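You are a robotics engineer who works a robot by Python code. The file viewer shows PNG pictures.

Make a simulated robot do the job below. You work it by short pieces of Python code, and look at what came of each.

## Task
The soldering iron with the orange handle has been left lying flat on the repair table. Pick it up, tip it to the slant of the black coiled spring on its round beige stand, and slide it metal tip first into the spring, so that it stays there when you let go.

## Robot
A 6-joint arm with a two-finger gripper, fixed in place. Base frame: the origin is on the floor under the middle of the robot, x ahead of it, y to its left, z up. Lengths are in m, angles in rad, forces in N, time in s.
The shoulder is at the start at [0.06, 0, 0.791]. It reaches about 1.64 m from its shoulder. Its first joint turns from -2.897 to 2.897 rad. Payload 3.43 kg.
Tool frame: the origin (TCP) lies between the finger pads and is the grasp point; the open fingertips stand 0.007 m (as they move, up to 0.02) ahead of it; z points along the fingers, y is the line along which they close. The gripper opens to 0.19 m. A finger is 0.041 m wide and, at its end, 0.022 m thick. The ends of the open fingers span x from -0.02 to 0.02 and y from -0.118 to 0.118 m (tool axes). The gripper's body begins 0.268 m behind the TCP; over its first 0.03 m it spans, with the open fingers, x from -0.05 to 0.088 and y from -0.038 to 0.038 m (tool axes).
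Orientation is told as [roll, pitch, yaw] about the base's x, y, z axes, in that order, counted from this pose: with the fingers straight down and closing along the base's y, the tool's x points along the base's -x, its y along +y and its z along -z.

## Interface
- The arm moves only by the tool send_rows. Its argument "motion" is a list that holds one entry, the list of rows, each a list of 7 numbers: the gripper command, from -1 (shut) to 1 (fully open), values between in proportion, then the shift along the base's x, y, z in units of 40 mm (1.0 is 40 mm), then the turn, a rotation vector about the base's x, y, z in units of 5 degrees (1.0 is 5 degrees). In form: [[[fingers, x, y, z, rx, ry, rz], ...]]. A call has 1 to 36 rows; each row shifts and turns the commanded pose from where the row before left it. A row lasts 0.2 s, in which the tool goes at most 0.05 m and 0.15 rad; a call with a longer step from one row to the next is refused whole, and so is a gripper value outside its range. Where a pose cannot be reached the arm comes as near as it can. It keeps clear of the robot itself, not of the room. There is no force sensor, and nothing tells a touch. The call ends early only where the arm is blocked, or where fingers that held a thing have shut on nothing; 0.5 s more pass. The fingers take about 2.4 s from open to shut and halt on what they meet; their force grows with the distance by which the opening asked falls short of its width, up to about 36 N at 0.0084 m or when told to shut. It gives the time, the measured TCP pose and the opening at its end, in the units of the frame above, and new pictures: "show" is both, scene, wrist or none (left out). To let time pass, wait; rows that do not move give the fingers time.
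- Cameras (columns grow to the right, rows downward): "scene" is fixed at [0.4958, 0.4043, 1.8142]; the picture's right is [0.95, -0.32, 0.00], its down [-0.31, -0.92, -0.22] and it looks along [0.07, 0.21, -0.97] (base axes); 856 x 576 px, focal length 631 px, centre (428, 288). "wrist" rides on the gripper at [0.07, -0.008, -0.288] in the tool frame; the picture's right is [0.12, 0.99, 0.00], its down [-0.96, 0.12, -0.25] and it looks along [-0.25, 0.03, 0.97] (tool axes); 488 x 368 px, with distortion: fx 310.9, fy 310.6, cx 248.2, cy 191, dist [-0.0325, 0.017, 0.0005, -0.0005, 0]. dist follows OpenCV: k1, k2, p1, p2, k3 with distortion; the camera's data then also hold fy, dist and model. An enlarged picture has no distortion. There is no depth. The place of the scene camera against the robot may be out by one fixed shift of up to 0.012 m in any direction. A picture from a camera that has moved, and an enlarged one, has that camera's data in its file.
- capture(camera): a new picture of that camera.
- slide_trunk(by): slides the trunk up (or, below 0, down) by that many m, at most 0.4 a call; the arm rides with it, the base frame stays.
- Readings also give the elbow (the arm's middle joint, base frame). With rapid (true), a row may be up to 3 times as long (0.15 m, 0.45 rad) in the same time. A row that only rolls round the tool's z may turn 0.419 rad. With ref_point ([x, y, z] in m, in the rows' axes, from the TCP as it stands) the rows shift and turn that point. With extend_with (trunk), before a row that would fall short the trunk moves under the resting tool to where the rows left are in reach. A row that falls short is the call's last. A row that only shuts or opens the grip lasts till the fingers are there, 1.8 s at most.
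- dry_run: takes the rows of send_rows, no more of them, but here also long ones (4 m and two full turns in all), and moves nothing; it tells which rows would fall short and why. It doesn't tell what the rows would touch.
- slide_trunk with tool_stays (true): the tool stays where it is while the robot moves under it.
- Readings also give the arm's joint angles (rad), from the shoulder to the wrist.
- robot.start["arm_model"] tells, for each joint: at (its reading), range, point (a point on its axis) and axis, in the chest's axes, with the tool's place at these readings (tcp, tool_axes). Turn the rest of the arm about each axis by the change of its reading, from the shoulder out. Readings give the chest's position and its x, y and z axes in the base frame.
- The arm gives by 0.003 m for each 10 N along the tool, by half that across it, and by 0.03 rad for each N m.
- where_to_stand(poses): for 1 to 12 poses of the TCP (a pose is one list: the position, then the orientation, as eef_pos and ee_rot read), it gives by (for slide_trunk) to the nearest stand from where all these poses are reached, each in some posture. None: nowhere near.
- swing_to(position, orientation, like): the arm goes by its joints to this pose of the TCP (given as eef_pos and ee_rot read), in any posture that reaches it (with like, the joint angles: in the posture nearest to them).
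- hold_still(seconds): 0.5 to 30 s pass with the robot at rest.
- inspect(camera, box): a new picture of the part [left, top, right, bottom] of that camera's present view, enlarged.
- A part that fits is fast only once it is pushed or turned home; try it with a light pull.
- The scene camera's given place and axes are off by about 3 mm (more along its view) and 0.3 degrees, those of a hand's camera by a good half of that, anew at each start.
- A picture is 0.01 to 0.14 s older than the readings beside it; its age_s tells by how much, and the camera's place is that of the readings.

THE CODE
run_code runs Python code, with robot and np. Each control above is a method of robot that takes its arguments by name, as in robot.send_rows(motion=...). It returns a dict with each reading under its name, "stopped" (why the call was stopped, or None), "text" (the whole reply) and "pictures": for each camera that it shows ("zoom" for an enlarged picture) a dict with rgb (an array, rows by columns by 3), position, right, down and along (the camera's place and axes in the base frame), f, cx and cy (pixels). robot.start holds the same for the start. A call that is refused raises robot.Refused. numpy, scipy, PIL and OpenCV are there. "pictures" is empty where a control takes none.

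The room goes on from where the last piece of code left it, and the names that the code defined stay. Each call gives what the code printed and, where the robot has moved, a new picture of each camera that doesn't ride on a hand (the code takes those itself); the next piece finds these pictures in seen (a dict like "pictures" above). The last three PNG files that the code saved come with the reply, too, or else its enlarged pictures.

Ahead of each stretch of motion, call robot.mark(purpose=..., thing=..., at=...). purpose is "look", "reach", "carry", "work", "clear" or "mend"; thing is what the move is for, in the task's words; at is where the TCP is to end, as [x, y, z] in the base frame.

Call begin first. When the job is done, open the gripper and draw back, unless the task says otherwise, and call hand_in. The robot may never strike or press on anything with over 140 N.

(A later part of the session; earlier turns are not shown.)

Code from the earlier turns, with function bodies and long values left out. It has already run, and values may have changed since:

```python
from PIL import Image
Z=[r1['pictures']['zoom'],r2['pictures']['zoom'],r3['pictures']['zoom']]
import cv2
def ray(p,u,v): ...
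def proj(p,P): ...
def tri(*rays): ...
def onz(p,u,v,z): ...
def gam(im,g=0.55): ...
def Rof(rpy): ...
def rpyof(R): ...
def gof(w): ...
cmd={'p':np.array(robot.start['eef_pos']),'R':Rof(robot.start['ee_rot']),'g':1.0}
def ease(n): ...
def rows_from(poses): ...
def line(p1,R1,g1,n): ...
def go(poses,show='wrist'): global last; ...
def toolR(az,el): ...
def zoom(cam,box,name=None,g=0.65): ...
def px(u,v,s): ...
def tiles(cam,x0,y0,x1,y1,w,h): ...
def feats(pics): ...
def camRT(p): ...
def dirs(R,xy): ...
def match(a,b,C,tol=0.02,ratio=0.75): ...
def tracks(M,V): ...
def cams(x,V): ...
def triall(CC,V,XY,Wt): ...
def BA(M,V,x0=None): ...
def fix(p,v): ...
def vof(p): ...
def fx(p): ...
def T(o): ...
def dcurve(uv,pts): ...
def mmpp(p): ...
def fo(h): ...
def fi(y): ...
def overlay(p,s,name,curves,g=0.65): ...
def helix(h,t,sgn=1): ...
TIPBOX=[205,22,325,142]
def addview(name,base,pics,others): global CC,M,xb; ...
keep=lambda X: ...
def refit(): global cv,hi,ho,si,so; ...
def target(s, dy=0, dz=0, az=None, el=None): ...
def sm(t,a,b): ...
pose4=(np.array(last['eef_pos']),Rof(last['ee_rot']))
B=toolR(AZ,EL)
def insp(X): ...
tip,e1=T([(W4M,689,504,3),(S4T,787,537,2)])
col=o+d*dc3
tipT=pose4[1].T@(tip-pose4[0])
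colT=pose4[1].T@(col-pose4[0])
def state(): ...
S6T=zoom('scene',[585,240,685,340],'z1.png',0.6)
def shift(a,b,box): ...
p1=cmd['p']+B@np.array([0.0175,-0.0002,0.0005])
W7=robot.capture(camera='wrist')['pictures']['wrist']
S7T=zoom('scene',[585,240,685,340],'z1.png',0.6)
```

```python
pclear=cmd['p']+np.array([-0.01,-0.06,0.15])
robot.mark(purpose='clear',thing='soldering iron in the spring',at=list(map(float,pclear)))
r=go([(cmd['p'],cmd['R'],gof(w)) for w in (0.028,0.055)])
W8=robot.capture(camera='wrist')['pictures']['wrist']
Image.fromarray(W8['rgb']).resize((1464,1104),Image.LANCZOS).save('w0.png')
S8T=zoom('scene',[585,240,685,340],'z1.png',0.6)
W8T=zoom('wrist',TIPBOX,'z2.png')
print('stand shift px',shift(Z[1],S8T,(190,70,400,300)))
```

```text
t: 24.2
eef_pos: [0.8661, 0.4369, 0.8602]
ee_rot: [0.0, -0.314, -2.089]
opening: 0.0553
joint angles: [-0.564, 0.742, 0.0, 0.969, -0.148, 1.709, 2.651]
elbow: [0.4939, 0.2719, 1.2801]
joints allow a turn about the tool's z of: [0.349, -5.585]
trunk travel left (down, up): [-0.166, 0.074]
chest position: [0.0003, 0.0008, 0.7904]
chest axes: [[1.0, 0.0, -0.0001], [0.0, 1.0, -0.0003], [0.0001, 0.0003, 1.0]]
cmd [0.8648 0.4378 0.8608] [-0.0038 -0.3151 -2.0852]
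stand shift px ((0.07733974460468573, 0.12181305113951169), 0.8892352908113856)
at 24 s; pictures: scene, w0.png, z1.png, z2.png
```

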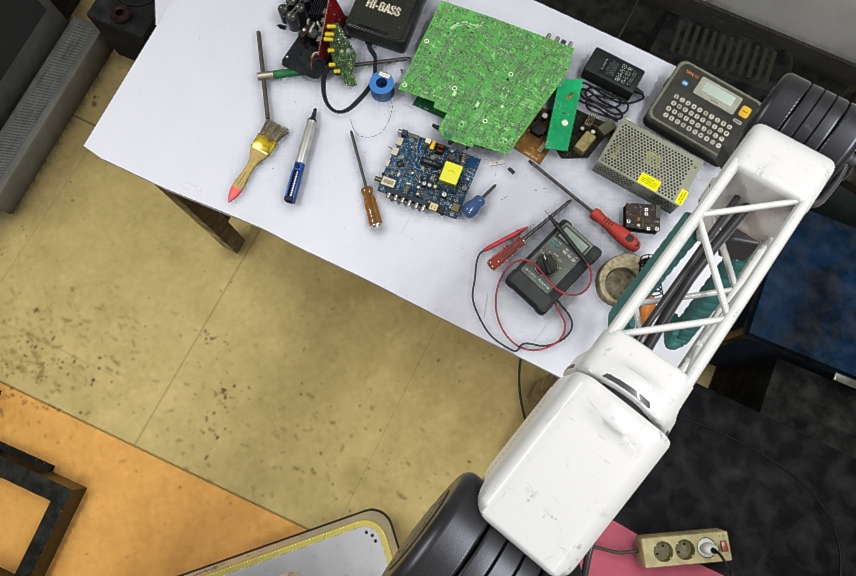

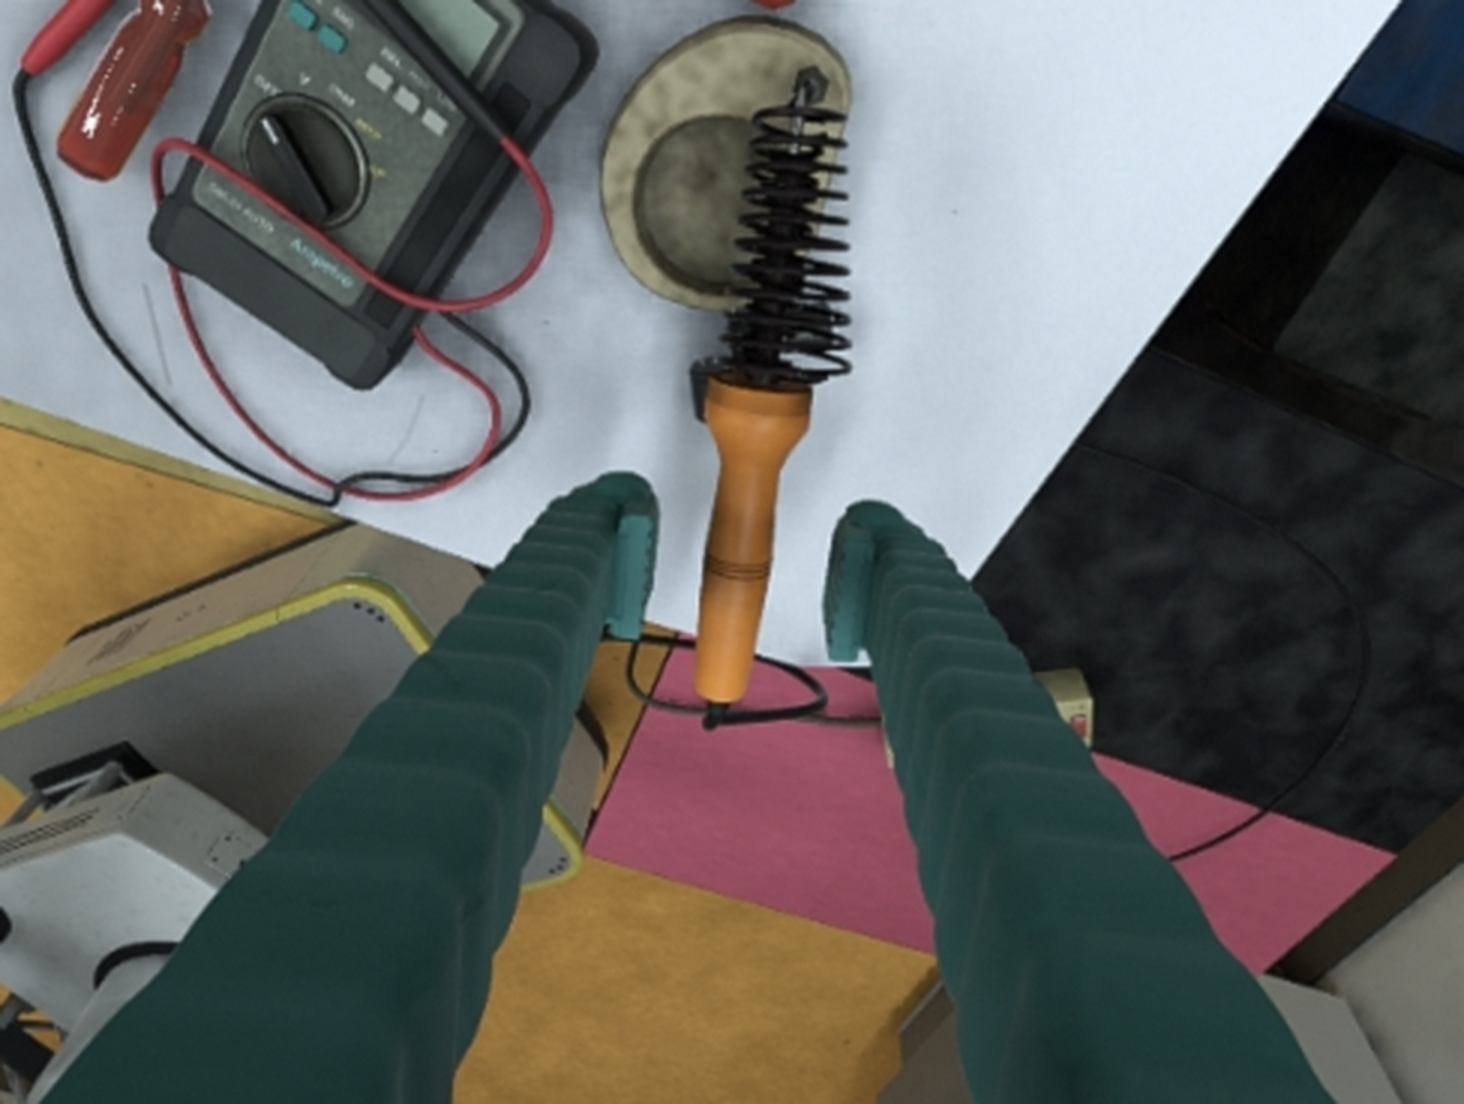

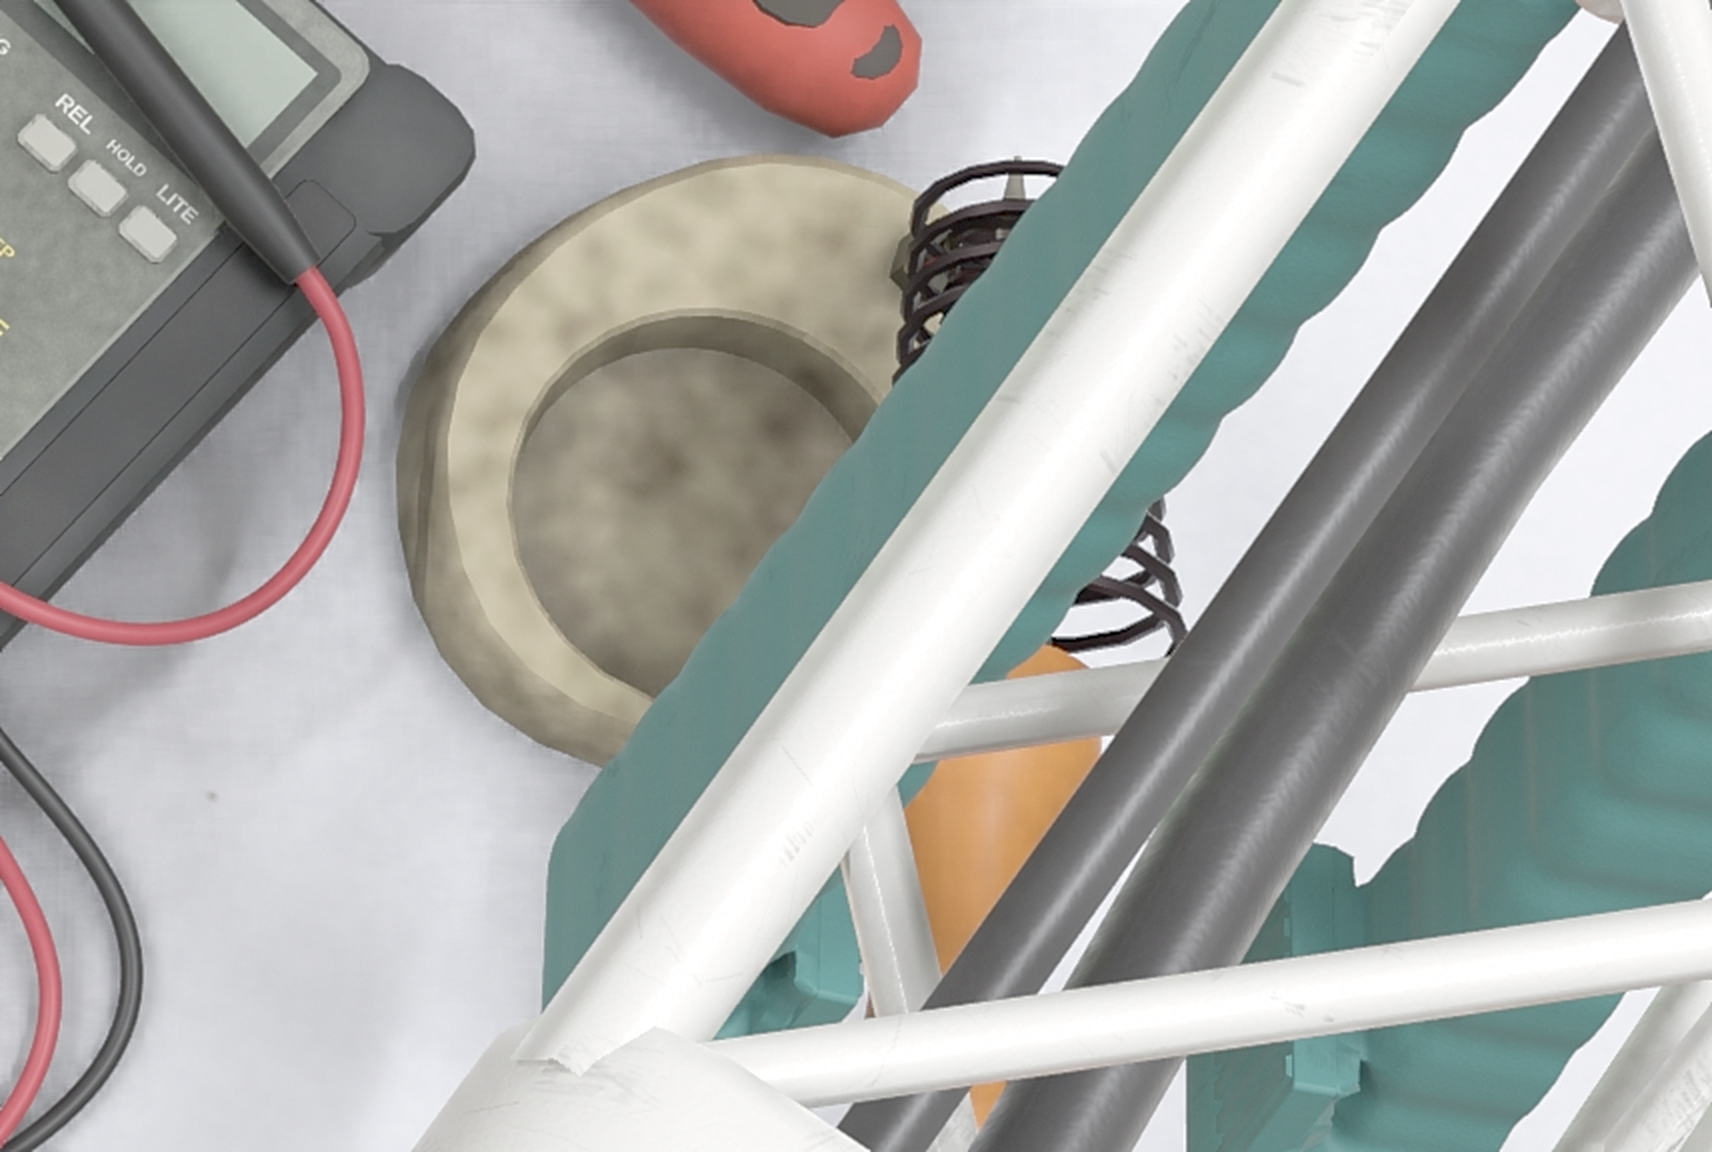

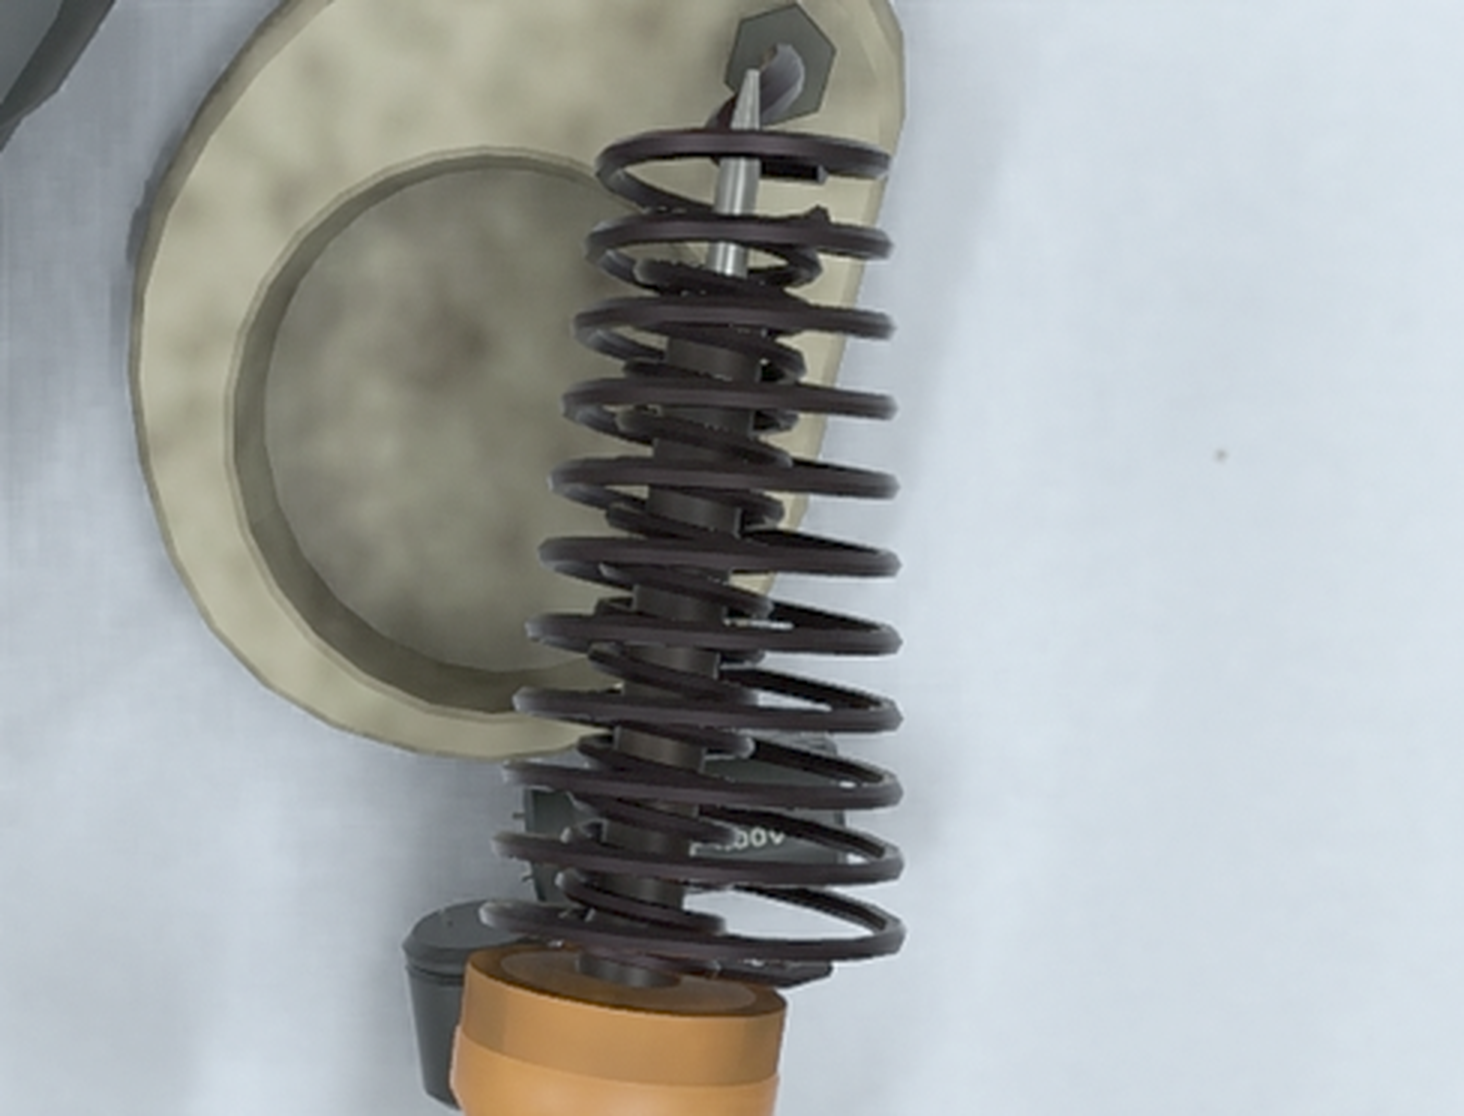

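```python
n=12;P=[];p0=cmd['p'];e0=rpyof(cmd['R']);e1=np.array([0,-0.1,e0[2]]);g0=cmd['g']
for t in np.linspace(0,1,n+1)[1:]:
    P.append((p0+(pclear-p0)*np.array([sm(t,0.25,1)]*2+[sm(t,0,1)]),Rof(e0+(e1-e0)*sm(t,0.1,1)),g0+(gof(0.15)-g0)*sm(t,0.15,1)))
d=robot.dry_run(motion=[rows_from(P)])['text'];print(d)
if 'every row' in d:
    r=go(P)
    A=zoom('wrist',[190,0,350,170])
    robot.hold_still(seconds=2)
    Bz=zoom('wrist',[190,0,350,170],'z0.png')
    print('iron drift px',shift(A,Bz,(150,100,300,300)))
    S9=zoom('scene',[560,230,720,420],'z1.png')
    W9=robot.capture(camera='wrist')['pictures']['wrist']
    Image.fromarray(W9['rgb']).resize((1464,1104),Image.LANCZOS).save('w0.png')
```

```text
every row is in reach
t: 27.0
eef_pos: [0.855, 0.3796, 1.0117]
ee_rot: [-0.004, -0.101, -2.086]
opening: 0.1493
joint angles: [-0.469, 0.538, 0.0, 1.026, -0.054, 1.663, 2.552]
elbow: [0.4193, 0.1838, 1.3763]
joints allow a turn about the tool's z of: [0.349, -5.411]
trunk travel left (down, up): [-0.166, 0.074]
chest position: [0.0002, 0.0007, 0.7904]
chest axes: [[1.0, 0.0, 0.0], [0.0, 1.0, -0.0002], [0.0, 0.0002, 1.0]]
cmd [0.8548 0.3778 1.0108] [ 0.     -0.1    -2.0852]
iron drift px ((0.17787049303491642, -0.1606017006433973), 0.9821935329437256)
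at 29 s; pictures: scene, z0.png, z1.png, w0.png
```

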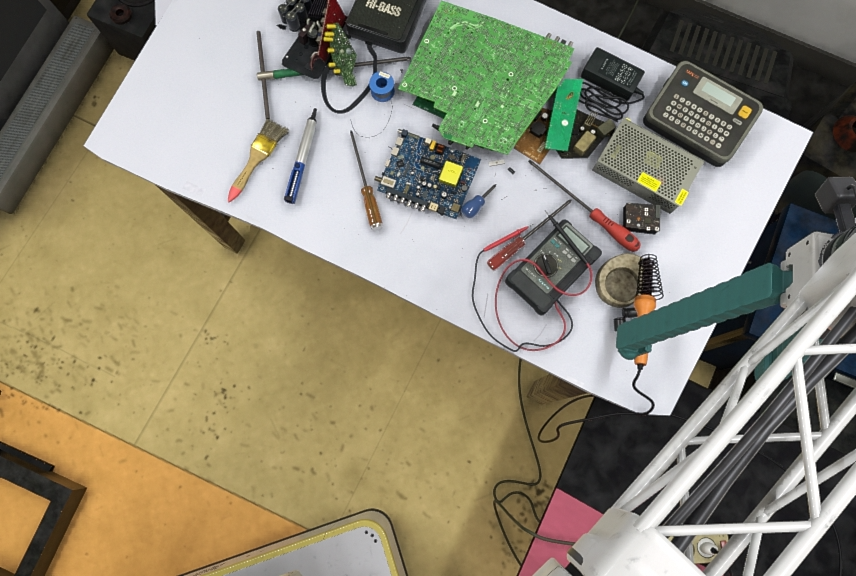

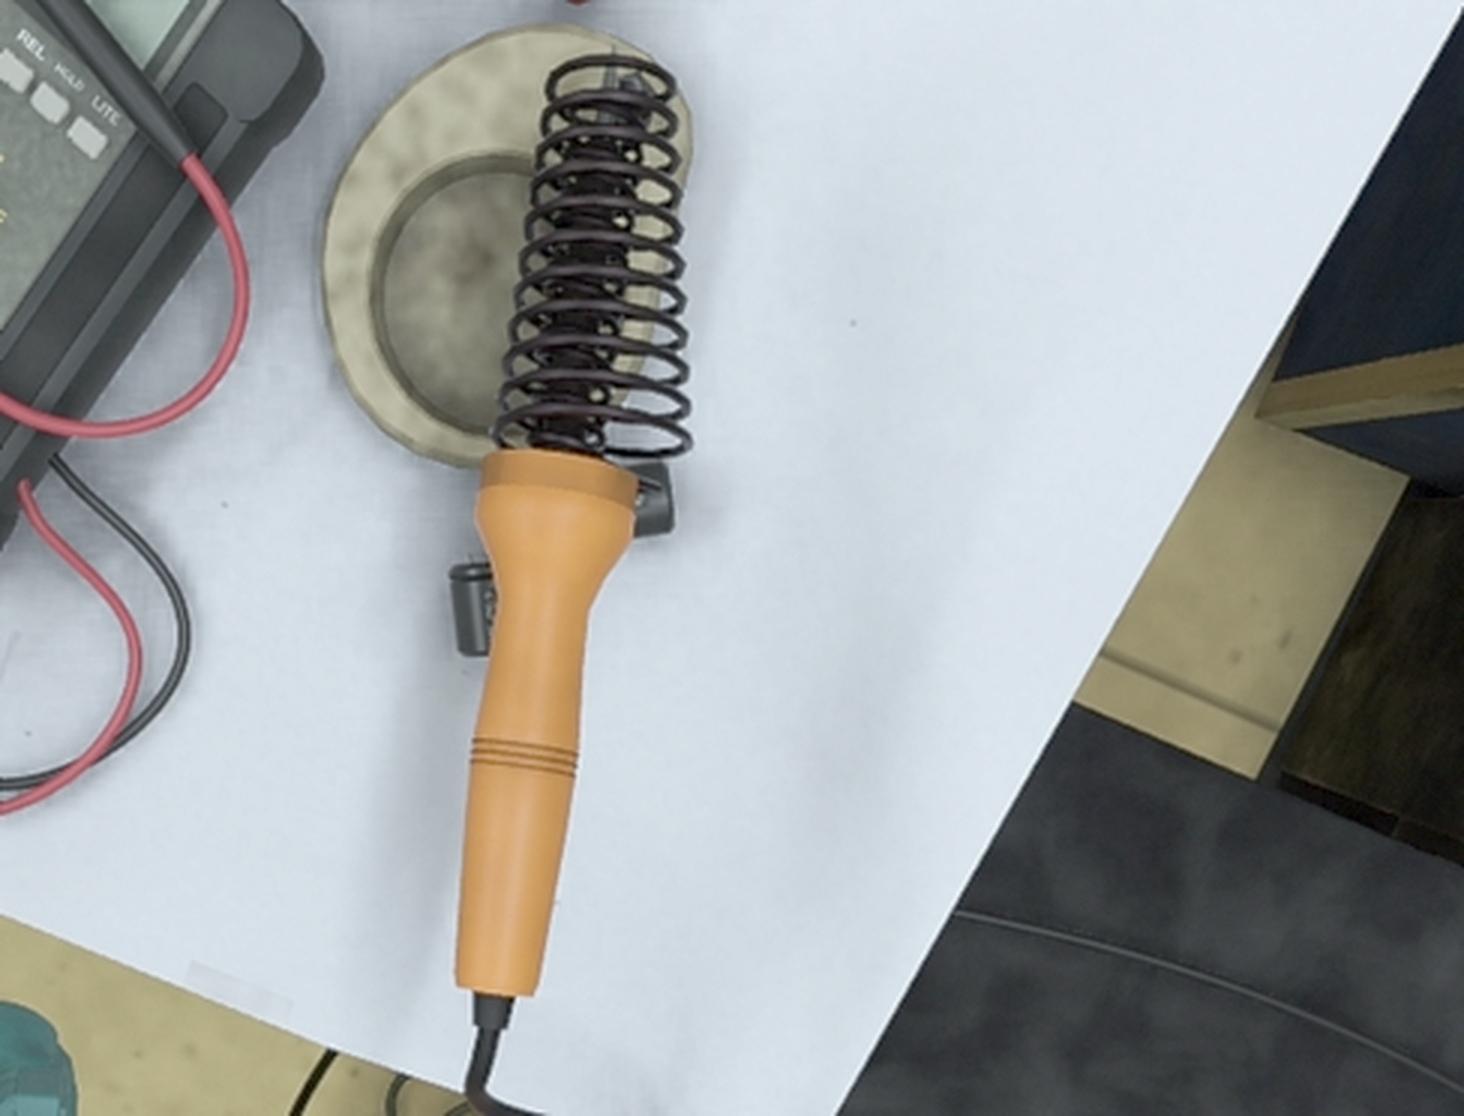

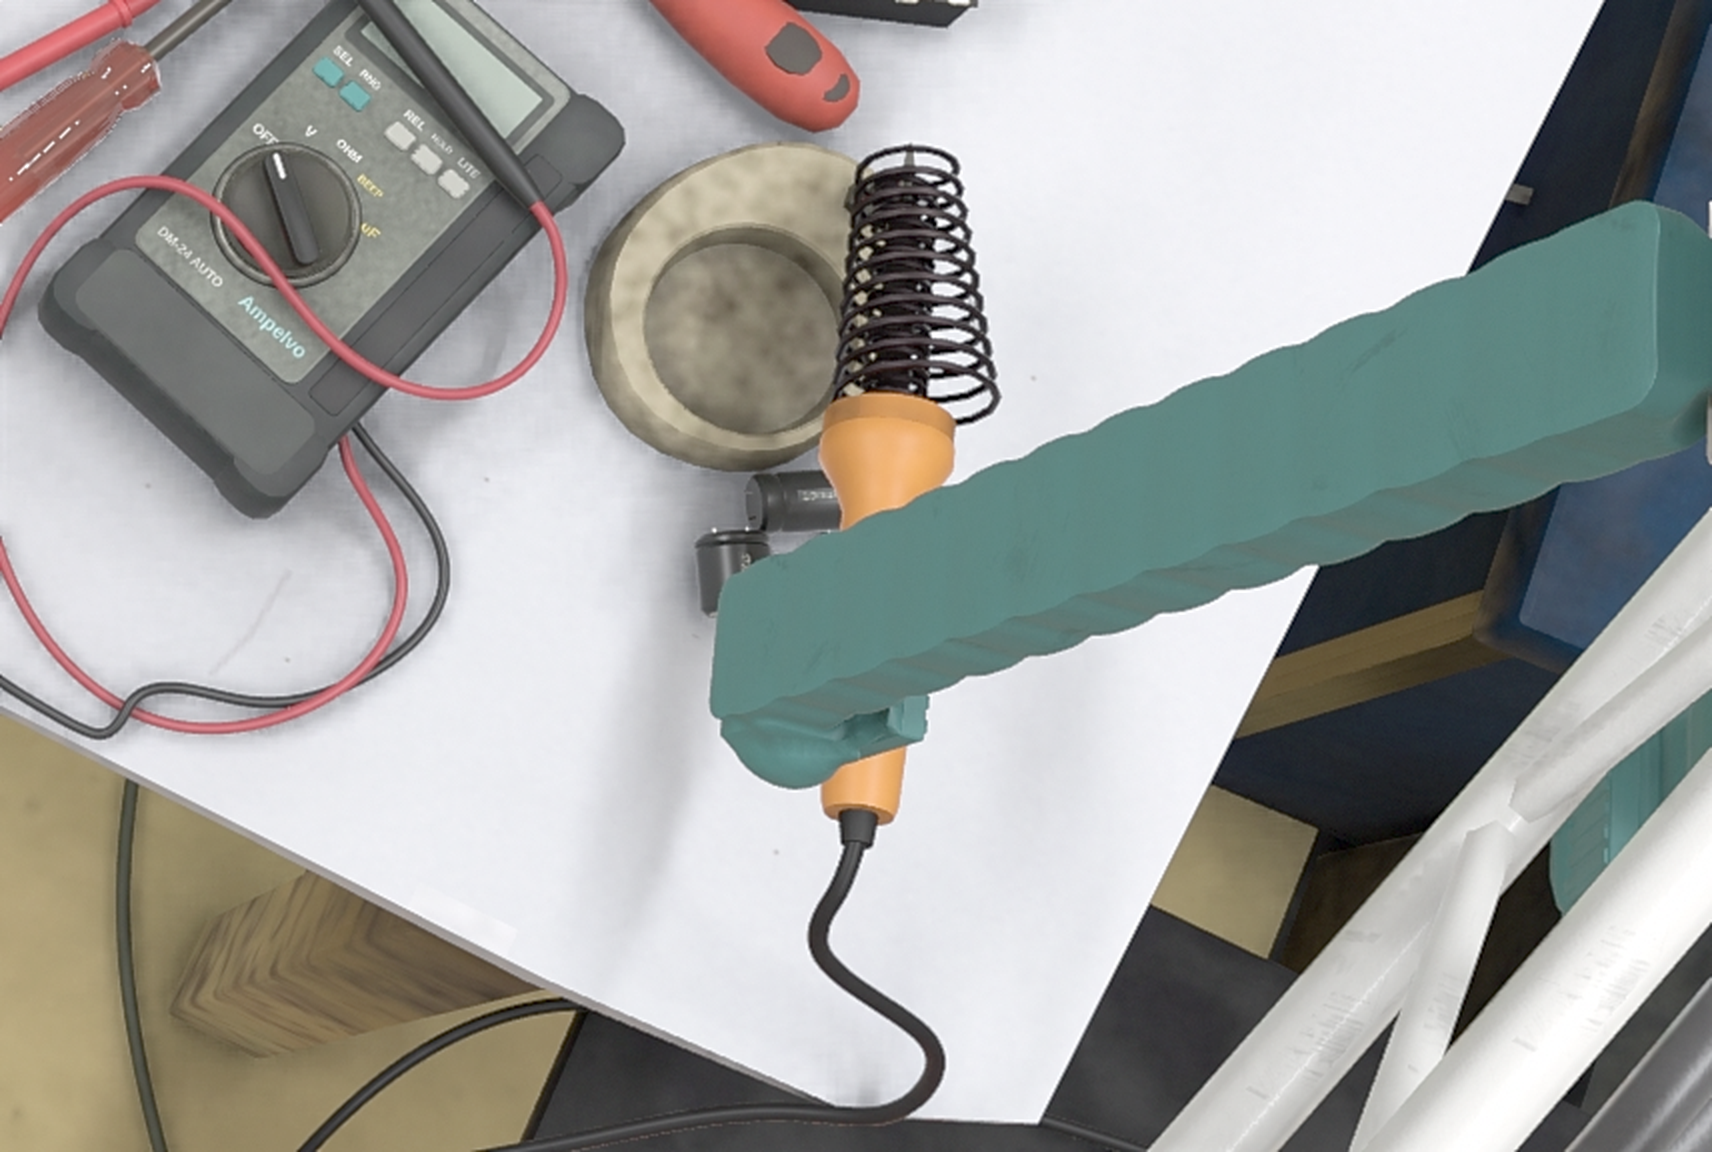

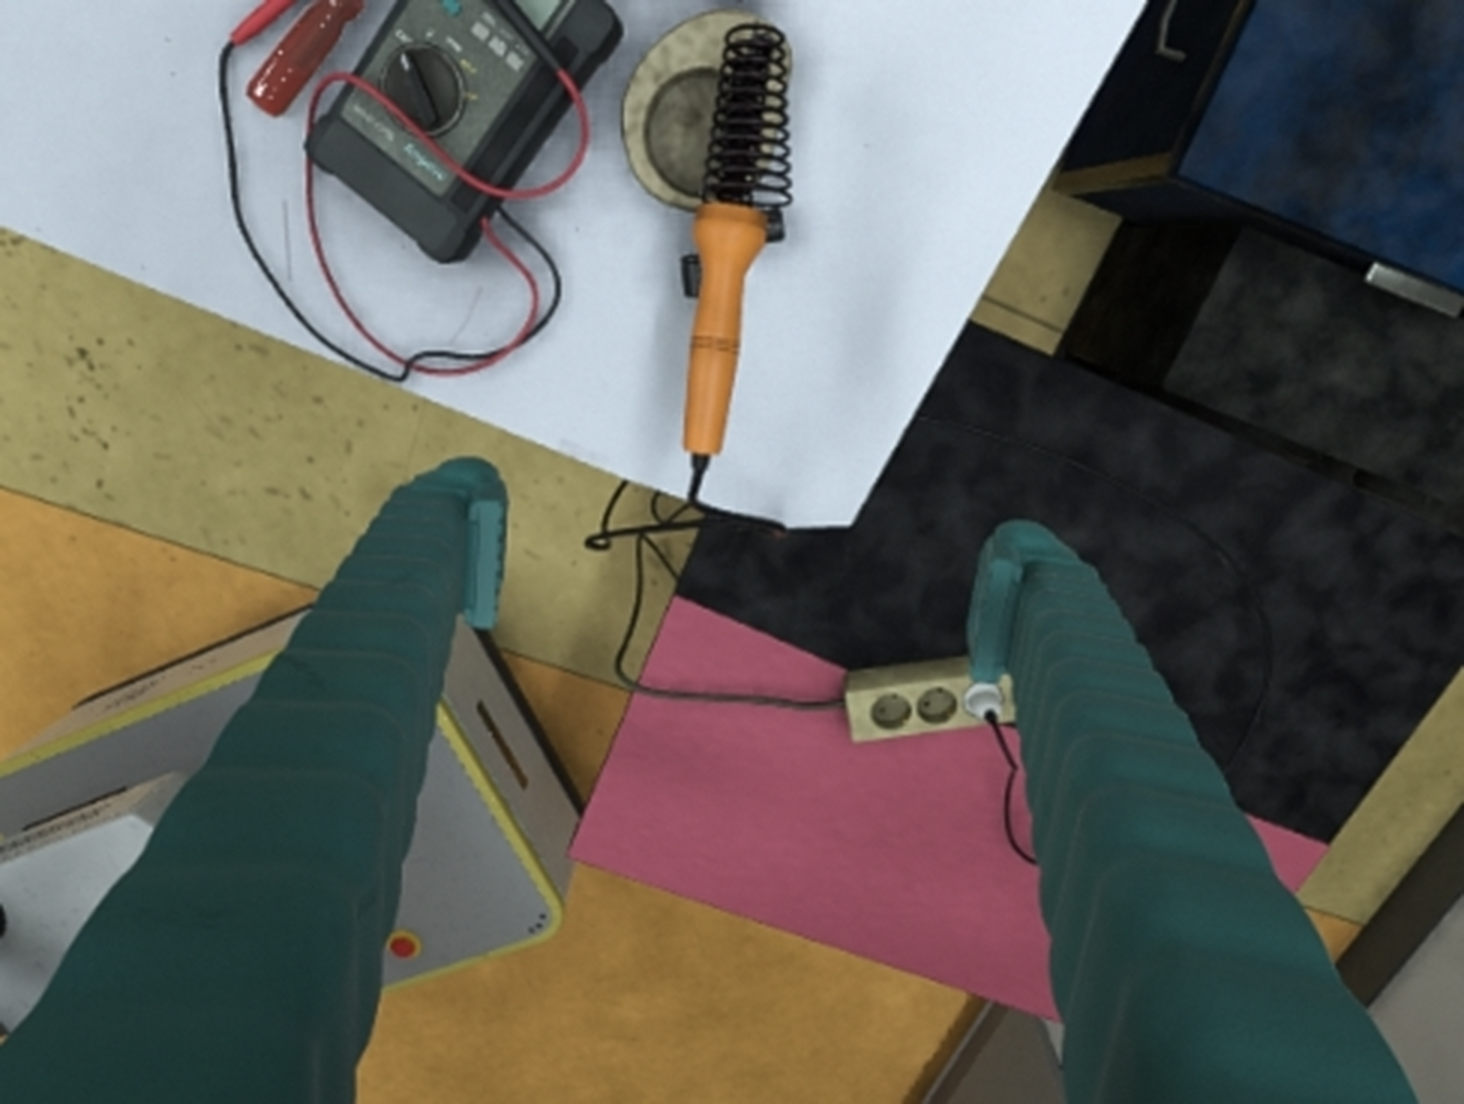

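Request:
hand_in()

```text
Handed in.
```

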